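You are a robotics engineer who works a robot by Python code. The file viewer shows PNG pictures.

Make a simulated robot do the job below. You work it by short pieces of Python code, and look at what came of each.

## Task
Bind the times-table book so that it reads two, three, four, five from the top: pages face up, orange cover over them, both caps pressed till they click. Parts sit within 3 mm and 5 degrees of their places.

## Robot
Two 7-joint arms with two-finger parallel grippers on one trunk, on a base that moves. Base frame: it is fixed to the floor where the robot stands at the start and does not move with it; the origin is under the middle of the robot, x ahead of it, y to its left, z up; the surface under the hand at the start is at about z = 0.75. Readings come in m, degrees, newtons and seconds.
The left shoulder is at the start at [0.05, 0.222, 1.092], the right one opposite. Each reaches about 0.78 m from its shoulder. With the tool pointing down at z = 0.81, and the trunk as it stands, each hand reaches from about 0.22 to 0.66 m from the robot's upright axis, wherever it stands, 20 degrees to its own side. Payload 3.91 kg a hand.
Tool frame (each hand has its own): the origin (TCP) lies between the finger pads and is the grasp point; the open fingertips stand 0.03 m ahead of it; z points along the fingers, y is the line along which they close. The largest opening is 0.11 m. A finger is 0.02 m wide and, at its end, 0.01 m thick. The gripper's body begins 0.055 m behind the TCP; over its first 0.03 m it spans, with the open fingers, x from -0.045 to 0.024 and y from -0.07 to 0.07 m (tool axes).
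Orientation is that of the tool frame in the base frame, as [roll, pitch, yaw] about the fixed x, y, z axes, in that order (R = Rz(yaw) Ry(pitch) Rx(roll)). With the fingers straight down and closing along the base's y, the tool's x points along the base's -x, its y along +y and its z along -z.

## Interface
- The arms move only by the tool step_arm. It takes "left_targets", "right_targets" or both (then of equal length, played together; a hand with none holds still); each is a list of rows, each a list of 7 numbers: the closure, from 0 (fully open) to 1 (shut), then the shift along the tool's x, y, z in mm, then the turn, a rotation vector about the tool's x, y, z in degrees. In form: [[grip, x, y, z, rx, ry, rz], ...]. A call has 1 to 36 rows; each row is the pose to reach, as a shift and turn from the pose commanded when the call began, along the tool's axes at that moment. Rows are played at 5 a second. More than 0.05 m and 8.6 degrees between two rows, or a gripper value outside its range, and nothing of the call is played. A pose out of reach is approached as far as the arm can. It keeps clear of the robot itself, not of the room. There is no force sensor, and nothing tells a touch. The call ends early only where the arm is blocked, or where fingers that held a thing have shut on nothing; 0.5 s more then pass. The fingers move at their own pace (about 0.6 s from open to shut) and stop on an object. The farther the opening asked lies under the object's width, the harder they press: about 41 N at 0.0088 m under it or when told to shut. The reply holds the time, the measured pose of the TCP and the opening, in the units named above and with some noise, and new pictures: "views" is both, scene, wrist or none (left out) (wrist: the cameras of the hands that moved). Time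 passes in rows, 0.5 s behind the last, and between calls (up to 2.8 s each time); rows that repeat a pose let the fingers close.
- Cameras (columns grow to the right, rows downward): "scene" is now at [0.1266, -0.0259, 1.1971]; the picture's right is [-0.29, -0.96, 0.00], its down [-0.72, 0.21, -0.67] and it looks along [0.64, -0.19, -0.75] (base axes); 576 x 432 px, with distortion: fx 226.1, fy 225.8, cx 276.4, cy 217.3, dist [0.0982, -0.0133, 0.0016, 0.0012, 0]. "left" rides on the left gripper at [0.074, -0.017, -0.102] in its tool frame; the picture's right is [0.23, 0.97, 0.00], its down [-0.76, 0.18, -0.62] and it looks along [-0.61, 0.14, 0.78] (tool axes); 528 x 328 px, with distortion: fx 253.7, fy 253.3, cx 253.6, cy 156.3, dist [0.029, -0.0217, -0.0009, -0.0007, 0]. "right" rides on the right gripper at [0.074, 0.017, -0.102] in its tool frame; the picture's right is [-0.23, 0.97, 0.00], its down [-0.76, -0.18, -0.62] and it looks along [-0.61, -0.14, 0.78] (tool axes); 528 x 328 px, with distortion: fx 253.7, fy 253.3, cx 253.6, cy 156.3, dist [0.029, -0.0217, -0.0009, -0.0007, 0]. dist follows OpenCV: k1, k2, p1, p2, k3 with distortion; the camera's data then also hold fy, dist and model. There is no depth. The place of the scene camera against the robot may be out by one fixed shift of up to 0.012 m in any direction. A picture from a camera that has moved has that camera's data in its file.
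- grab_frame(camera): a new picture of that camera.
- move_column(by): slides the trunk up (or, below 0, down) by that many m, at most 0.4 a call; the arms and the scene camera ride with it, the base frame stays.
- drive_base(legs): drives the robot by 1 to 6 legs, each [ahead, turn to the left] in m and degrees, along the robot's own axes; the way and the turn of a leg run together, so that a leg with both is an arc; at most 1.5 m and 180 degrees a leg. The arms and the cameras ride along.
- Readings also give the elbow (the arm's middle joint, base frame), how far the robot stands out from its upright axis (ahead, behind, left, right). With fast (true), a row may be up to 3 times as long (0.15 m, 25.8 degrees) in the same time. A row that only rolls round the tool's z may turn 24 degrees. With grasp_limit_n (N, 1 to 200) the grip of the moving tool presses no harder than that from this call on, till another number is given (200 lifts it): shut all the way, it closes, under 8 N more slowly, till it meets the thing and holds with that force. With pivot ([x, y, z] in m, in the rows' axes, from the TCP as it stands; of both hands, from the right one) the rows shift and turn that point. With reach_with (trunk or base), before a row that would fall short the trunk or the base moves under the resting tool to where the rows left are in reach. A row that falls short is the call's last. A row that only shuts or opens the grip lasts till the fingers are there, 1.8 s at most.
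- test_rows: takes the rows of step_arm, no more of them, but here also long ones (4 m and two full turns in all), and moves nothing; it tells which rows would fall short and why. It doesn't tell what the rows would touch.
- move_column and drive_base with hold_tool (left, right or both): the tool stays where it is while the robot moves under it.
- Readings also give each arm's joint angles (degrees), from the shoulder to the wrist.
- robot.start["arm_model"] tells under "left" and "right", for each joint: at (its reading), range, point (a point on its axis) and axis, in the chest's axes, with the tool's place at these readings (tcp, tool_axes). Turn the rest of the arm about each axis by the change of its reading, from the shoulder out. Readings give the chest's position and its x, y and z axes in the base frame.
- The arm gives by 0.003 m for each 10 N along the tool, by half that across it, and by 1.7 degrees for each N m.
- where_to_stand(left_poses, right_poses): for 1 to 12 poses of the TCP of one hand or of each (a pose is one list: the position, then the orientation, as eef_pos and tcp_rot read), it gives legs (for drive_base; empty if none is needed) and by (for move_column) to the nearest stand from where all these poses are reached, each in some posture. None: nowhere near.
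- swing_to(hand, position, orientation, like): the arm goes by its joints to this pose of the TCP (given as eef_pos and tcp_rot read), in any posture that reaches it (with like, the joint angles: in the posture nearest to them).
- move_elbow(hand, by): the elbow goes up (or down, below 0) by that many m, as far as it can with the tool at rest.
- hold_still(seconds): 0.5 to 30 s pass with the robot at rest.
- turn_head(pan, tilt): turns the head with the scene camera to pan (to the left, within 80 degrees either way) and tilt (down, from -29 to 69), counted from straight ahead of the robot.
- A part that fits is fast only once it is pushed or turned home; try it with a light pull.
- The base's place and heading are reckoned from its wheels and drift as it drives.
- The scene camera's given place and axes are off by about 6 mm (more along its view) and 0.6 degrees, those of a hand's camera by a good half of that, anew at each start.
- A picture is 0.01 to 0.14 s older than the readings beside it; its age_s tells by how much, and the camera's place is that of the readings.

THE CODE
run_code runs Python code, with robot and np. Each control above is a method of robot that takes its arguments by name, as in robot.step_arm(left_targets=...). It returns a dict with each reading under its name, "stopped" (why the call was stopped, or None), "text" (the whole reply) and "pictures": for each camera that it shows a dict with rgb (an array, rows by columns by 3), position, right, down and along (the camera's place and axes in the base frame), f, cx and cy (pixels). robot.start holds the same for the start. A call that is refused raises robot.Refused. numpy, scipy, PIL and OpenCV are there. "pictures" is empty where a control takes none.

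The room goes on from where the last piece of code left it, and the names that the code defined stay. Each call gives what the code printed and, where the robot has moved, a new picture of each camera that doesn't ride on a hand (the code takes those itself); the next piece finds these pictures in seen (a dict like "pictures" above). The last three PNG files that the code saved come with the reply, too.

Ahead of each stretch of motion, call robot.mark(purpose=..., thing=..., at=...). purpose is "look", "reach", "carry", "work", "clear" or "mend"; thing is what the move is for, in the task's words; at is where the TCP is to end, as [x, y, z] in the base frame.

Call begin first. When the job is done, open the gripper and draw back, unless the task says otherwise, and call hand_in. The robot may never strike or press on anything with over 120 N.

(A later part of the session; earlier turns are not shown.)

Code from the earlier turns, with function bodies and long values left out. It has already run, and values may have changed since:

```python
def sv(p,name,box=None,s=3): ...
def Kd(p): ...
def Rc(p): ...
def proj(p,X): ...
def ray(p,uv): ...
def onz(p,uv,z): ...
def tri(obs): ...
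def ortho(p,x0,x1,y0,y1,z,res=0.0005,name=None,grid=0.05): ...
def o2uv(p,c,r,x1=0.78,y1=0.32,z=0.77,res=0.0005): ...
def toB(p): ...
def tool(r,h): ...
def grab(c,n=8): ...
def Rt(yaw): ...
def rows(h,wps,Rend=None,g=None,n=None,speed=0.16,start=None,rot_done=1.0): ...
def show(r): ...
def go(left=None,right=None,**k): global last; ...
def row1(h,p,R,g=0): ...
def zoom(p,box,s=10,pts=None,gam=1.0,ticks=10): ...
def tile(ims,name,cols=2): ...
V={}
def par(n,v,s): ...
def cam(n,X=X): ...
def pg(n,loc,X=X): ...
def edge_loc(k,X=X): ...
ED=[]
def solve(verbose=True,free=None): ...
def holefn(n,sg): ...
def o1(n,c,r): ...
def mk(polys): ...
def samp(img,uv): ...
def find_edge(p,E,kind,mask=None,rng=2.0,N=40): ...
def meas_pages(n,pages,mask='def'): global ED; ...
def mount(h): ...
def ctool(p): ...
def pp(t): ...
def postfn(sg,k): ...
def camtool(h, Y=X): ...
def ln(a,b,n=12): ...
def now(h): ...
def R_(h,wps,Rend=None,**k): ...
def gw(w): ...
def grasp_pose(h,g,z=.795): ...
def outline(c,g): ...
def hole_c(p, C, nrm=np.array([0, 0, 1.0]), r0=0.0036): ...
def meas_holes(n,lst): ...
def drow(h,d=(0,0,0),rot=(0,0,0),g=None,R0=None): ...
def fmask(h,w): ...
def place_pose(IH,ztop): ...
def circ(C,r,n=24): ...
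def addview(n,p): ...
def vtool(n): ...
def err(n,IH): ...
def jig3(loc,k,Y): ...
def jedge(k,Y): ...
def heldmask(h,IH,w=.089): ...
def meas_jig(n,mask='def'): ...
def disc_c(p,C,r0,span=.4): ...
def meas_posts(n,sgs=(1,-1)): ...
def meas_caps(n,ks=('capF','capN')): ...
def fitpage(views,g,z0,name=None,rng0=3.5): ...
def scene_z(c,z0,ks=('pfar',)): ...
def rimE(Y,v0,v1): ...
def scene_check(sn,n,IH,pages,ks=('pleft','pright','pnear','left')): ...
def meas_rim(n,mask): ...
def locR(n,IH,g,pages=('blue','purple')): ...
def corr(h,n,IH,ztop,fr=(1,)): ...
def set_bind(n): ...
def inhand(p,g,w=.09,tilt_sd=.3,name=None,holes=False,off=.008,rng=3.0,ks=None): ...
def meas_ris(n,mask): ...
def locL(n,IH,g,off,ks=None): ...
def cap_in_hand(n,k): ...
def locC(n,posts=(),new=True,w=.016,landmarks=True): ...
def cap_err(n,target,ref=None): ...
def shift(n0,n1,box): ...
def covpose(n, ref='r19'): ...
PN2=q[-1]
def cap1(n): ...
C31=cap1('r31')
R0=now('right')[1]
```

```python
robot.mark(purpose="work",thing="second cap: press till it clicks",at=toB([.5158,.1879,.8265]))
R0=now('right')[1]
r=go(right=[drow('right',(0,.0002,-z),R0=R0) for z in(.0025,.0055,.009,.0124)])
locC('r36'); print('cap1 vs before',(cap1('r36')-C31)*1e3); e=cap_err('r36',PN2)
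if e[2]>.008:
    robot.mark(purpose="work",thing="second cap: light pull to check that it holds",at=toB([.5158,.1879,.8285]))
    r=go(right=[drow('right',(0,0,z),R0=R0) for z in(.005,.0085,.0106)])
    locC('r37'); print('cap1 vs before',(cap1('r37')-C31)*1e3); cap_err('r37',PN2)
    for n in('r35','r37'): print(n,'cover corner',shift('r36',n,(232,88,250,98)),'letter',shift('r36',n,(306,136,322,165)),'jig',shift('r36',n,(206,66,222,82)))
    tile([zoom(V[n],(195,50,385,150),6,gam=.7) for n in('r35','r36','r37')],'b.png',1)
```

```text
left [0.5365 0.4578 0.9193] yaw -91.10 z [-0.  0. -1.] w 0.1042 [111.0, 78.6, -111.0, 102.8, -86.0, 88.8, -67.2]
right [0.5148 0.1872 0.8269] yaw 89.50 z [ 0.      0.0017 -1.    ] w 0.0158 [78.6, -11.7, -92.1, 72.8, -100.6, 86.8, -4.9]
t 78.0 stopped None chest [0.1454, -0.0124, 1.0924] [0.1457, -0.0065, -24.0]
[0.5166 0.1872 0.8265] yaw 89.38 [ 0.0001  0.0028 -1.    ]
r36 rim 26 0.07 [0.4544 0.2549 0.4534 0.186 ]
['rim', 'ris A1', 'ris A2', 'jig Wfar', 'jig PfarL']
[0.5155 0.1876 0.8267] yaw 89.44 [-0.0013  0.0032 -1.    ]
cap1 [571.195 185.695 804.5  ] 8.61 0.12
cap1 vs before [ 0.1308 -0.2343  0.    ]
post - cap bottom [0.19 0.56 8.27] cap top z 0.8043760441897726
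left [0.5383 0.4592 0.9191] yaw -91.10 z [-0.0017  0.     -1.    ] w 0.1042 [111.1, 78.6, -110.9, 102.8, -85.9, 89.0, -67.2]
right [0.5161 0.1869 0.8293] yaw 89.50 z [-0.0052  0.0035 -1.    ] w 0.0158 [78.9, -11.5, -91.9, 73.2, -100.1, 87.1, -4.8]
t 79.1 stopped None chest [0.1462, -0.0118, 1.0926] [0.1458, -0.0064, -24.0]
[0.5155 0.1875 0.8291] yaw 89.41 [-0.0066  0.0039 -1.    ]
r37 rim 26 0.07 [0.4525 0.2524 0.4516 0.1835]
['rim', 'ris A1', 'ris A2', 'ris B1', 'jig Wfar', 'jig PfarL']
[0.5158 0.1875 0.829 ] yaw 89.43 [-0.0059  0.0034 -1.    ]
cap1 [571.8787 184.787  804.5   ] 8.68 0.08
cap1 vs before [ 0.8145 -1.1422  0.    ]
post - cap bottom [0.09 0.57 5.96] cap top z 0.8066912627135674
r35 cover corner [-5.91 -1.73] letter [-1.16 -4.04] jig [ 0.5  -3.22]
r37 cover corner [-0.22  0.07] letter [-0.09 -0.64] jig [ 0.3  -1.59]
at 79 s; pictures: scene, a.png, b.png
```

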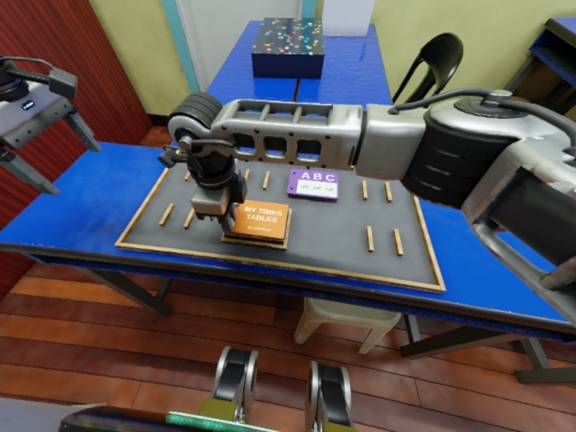

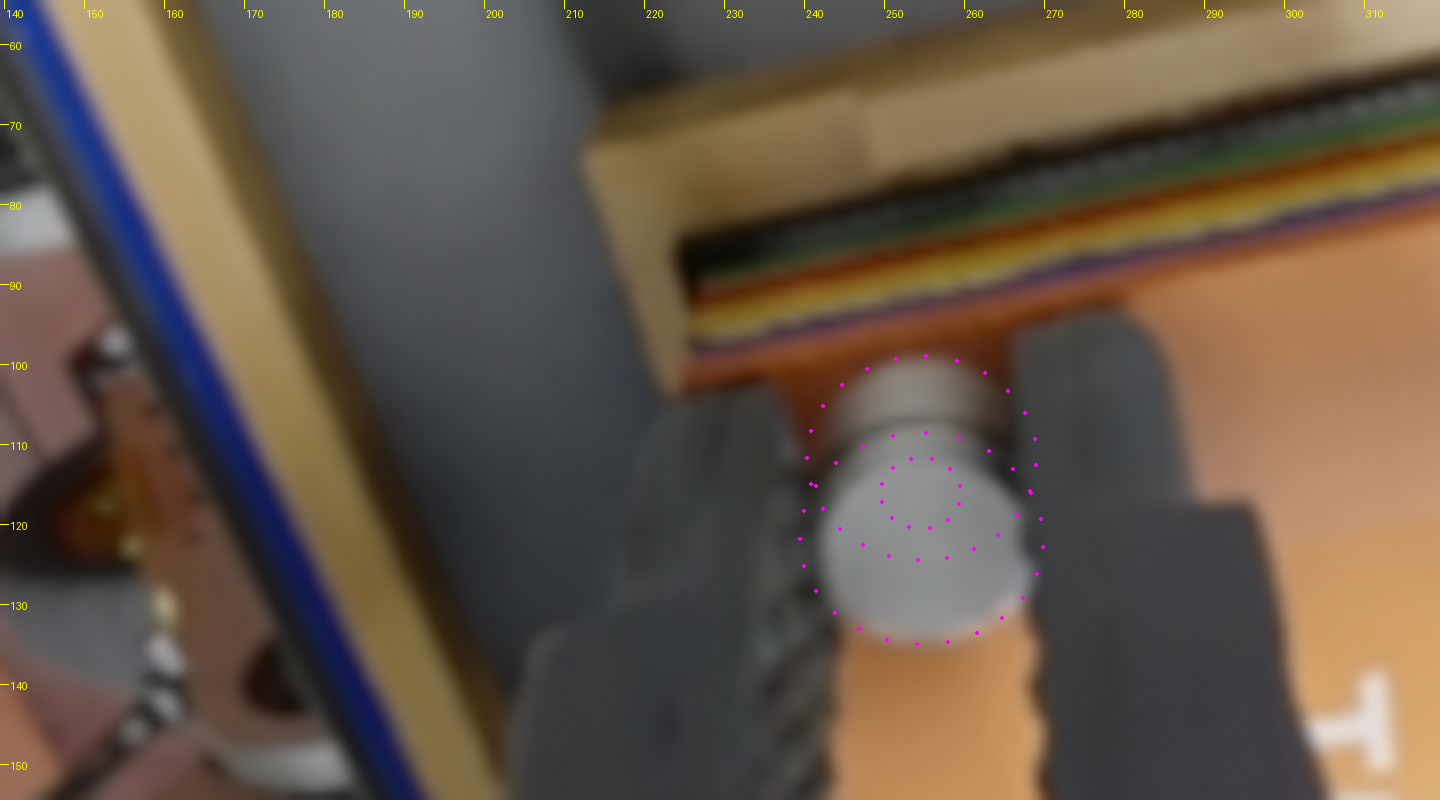

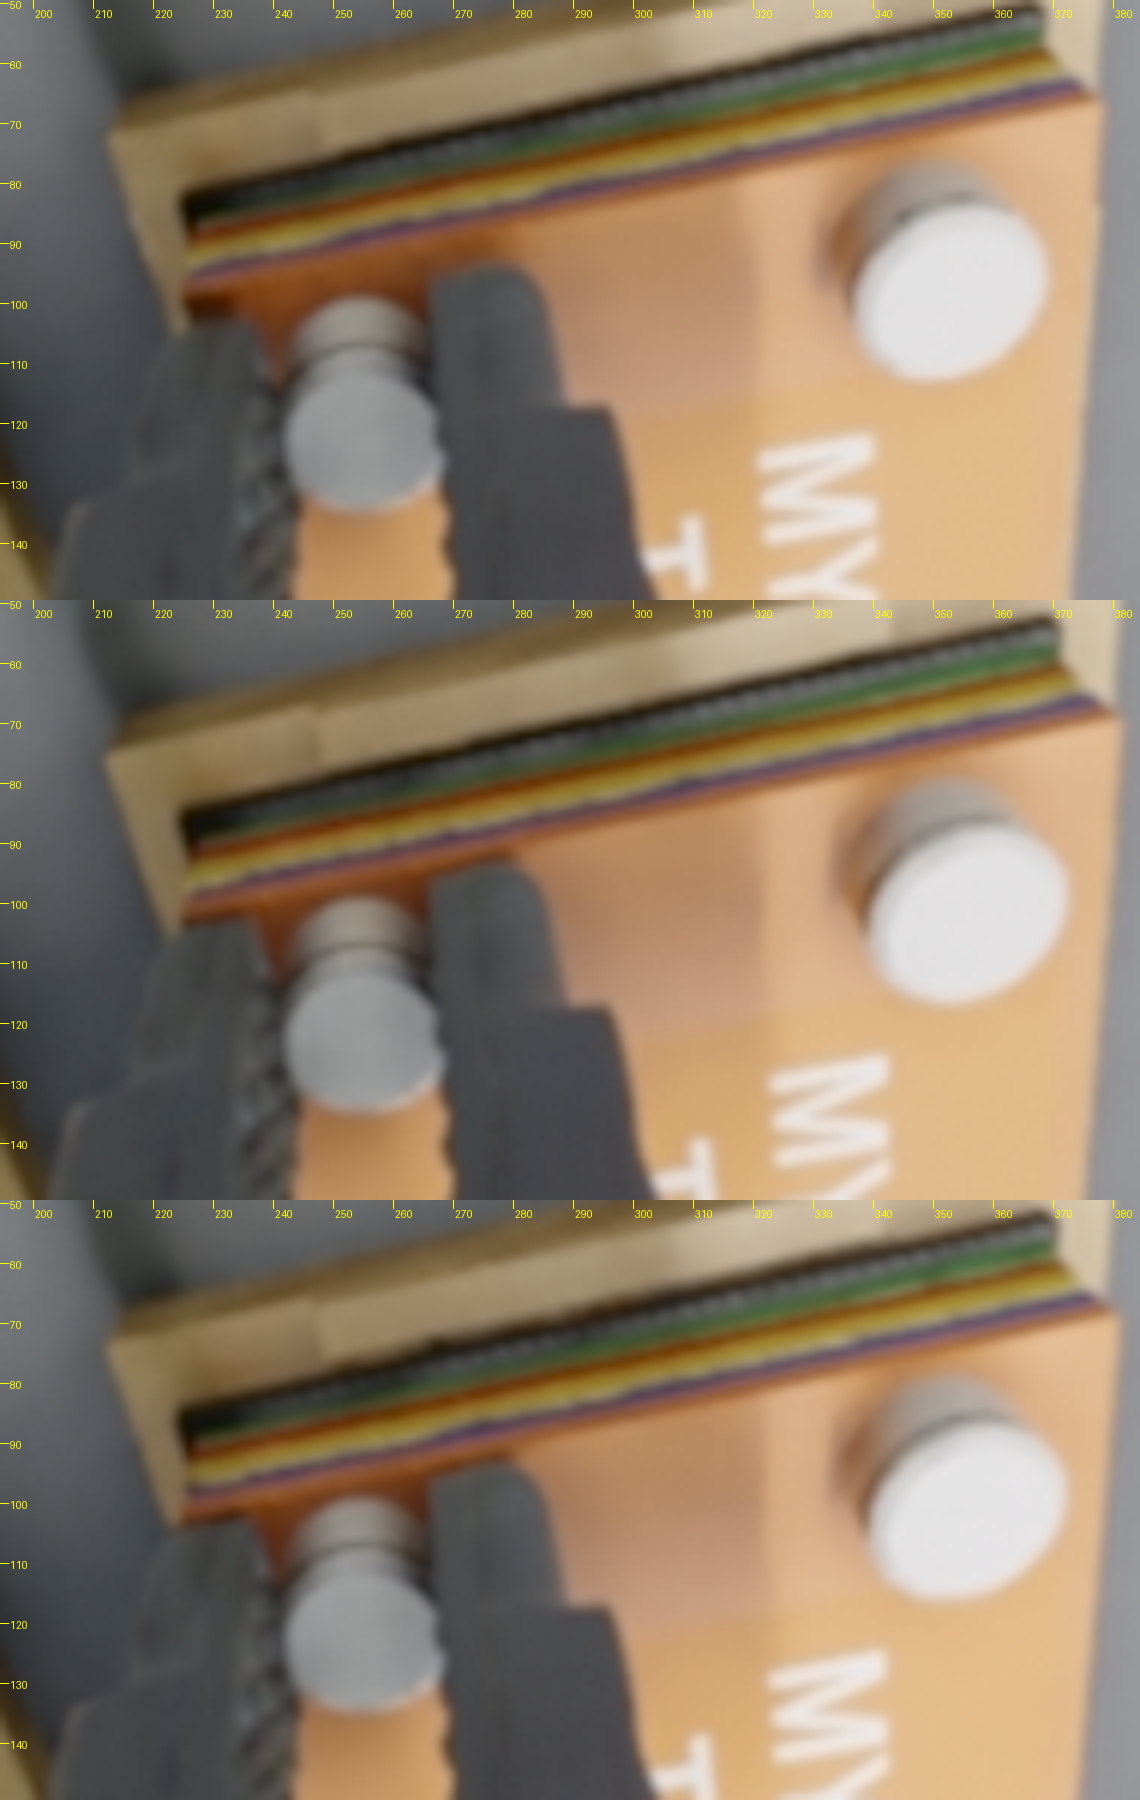

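```python
R0=now('right')[1]
robot.mark(purpose="clear",thing="second cap",at=toB([.518,.18,.865]))
r=go(right=[drow('right',(0,0,-.0022),R0=R0),drow('right',(0,0,-.0022),R0=R0,g=gw(.038))]+[drow('right',d,R0=R0,g=gw(.038)) for d in[(0,0,.008),(.001,-.003,.024),(.002,-.008,.036)]])
locC('r38',w=.038); print('cap1 vs before',(cap1('r38')-C31)*1e3)
c=cam('r38'); uv,rr,e=disc_c(c,[.5152,.1863,.8045],.009); C2=onz(c,uv,.8045)[0]; print('cap2',C2*1e3,rr,e,'post was',PN2*1e3)
fitpage([(c,fmask('right',.038),['near','left','far'])],'orange',.793)
zoom(c,(190,10,390,190),6,gam=.8).save('a.png')
```

```text
left [0.5382 0.4592 0.9189] yaw -91.10 z [-0.0017  0.     -1.    ] w 0.1042 [111.1, 78.6, -110.9, 102.8, -85.9, 88.9, -67.2]
right [0.5179 0.1773 0.8638] yaw 89.50 z [-0.0053 -0.0017 -1.    ] w 0.0378 [82.6, -9.7, -89.0, 76.2, -97.4, 90.7, -4.1]
t 80.7 stopped None chest [0.1461, -0.0118, 1.0927] [0.1458, -0.0064, -24.0]
[0.5175 0.1779 0.8633] yaw 89.46 [-0.0047 -0.0032 -1.    ]
r38 rim 29 0.1 [0.4528 0.2381 0.4519 0.161 ]
['rim', 'ris A1', 'ris A2', 'jig Wfar', 'jig PfarL']
[0.5182 0.1778 0.865 ] yaw 89.47 [-0.0045 -0.0035 -1.    ]
cap1 [571.0441 185.8034 804.5   ] 8.56 0.09
cap1 vs before [-0.0201 -0.1258  0.    ]
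cap2 [514.9702 186.2922 804.5   ] 0.008564552579946587 0.0005896186506868951 post was [515.0279 186.94   800.6501]
orange [543.34 135.45 797.36] [-0.92 -0.29 -0.9 ] ['near', 'left', 'far'] [-0.  0.  0. -0. -0. -0.]
at 81 s; pictures: scene, a.png
```

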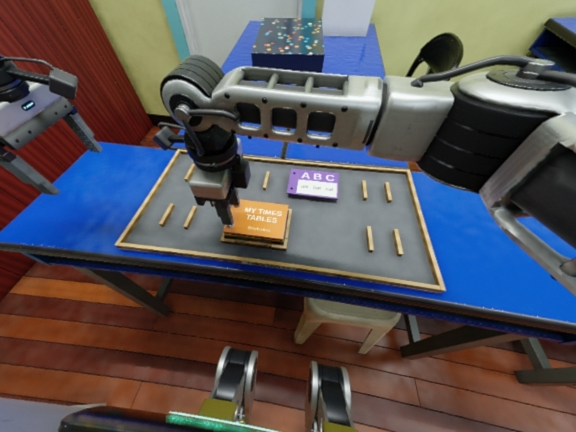

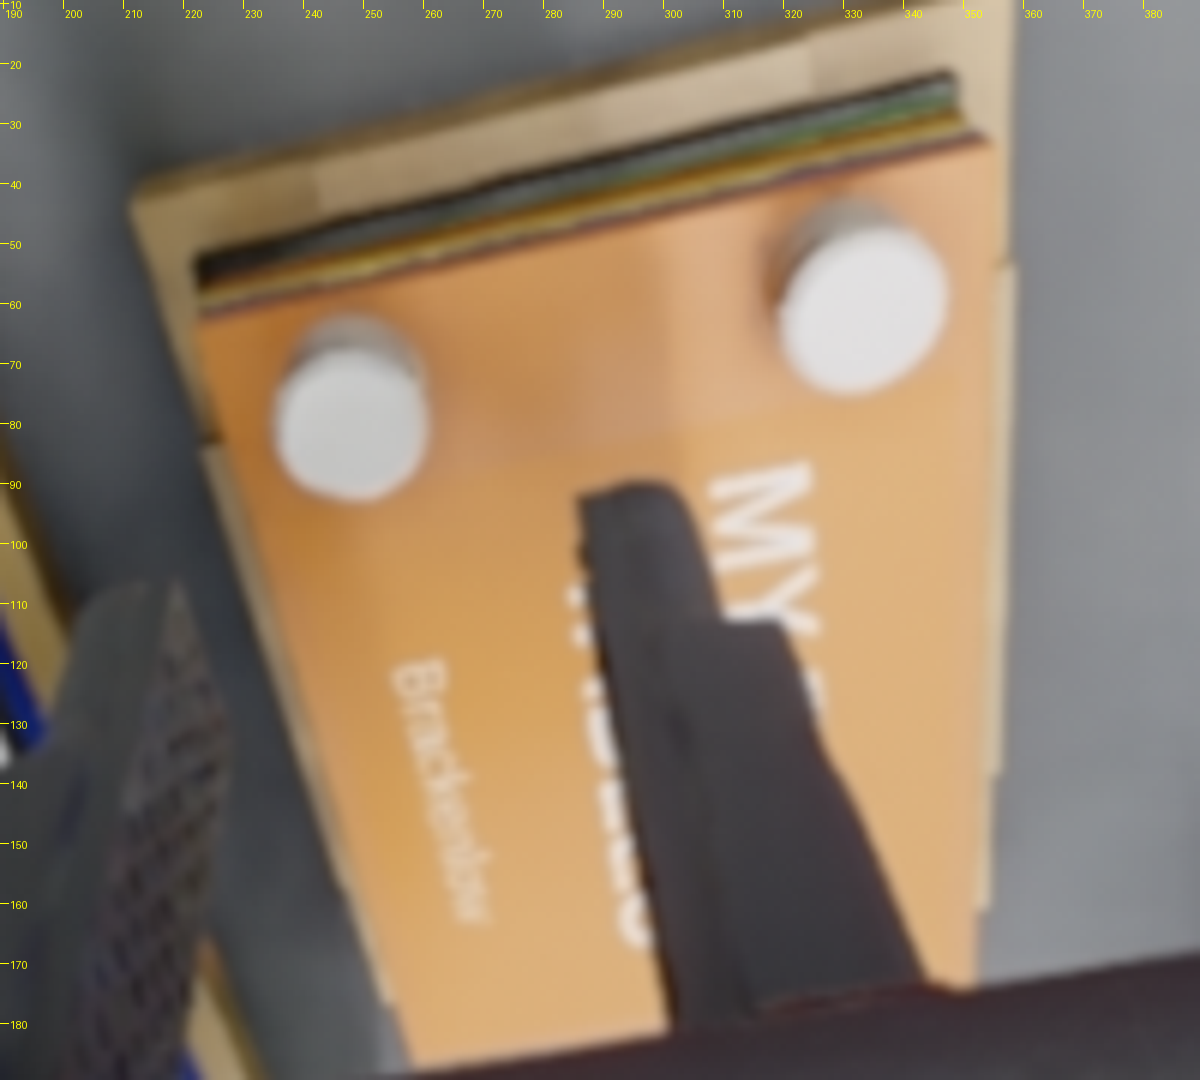

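```python
p0,_=now('right'); end=np.array([.50,-.20,.93])
robot.mark(purpose="clear",thing="the bound times-table book",at=toB(end))
r=go(right=R_('right',[p0+[-.002,-.06,.022],end],Rt(90),n=12,g=0))
addview('s4',grab('scene',12)); meas_pages('s4',['purple'],None); meas_jig('s4',None); ED[:]=[e for e in ED if not(e[0]=='s4' and e[4].startswith('jig') )]; solve(False,['v_s4'])
c=cam('s4'); E=np.concatenate([ln(*pg('bind',edge_loc(k))) for k in['near','far','left','right']]); E[:,2]=.7929
zoom(c,(205,160,345,255),10,np.r_[proj(c,E),proj(c,C31),proj(c,C2),outline(c,'purple')[:48]],gam=.8).save('b.png')
```

```text
left [0.538  0.4591 0.9191] yaw -91.10 z [-0.0017  0.     -1.    ] w 0.1042 [111.1, 78.6, -110.9, 102.8, -85.9, 88.9, -67.2]
right [ 0.5001 -0.1994  0.93  ] yaw 90.10 z [-0.0017 -0.     -1.    ] w 0.1099 [84.9, 63.4, -78.2, 123.0, -88.0, 97.3, -30.9]
t 83.5 stopped None chest [0.1458, -0.0119, 1.0927] [0.1458, -0.0064, -24.0]
at 83 s; pictures: scene, b.png
```

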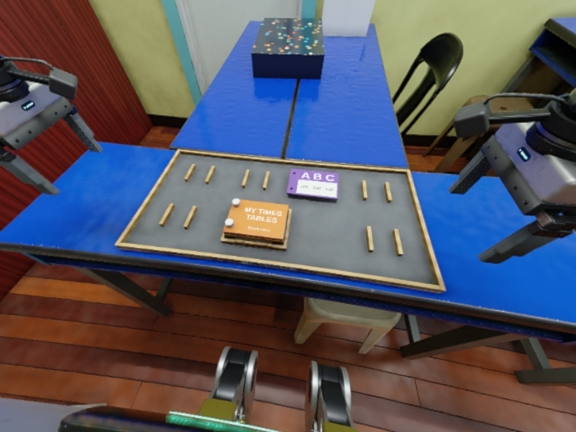

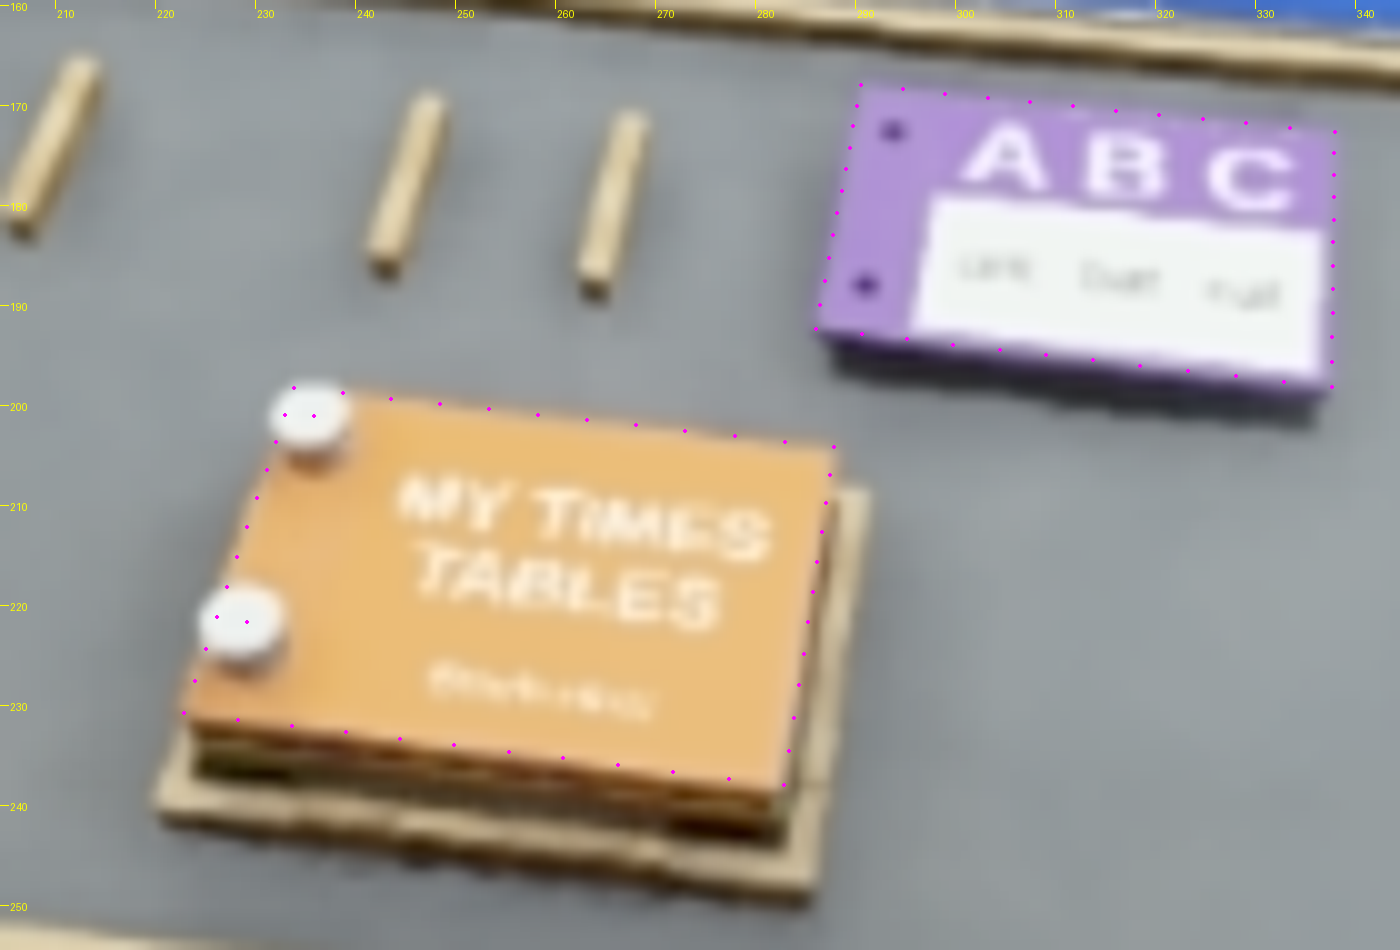

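Request:
hand_in()

```text
Handed in.
```

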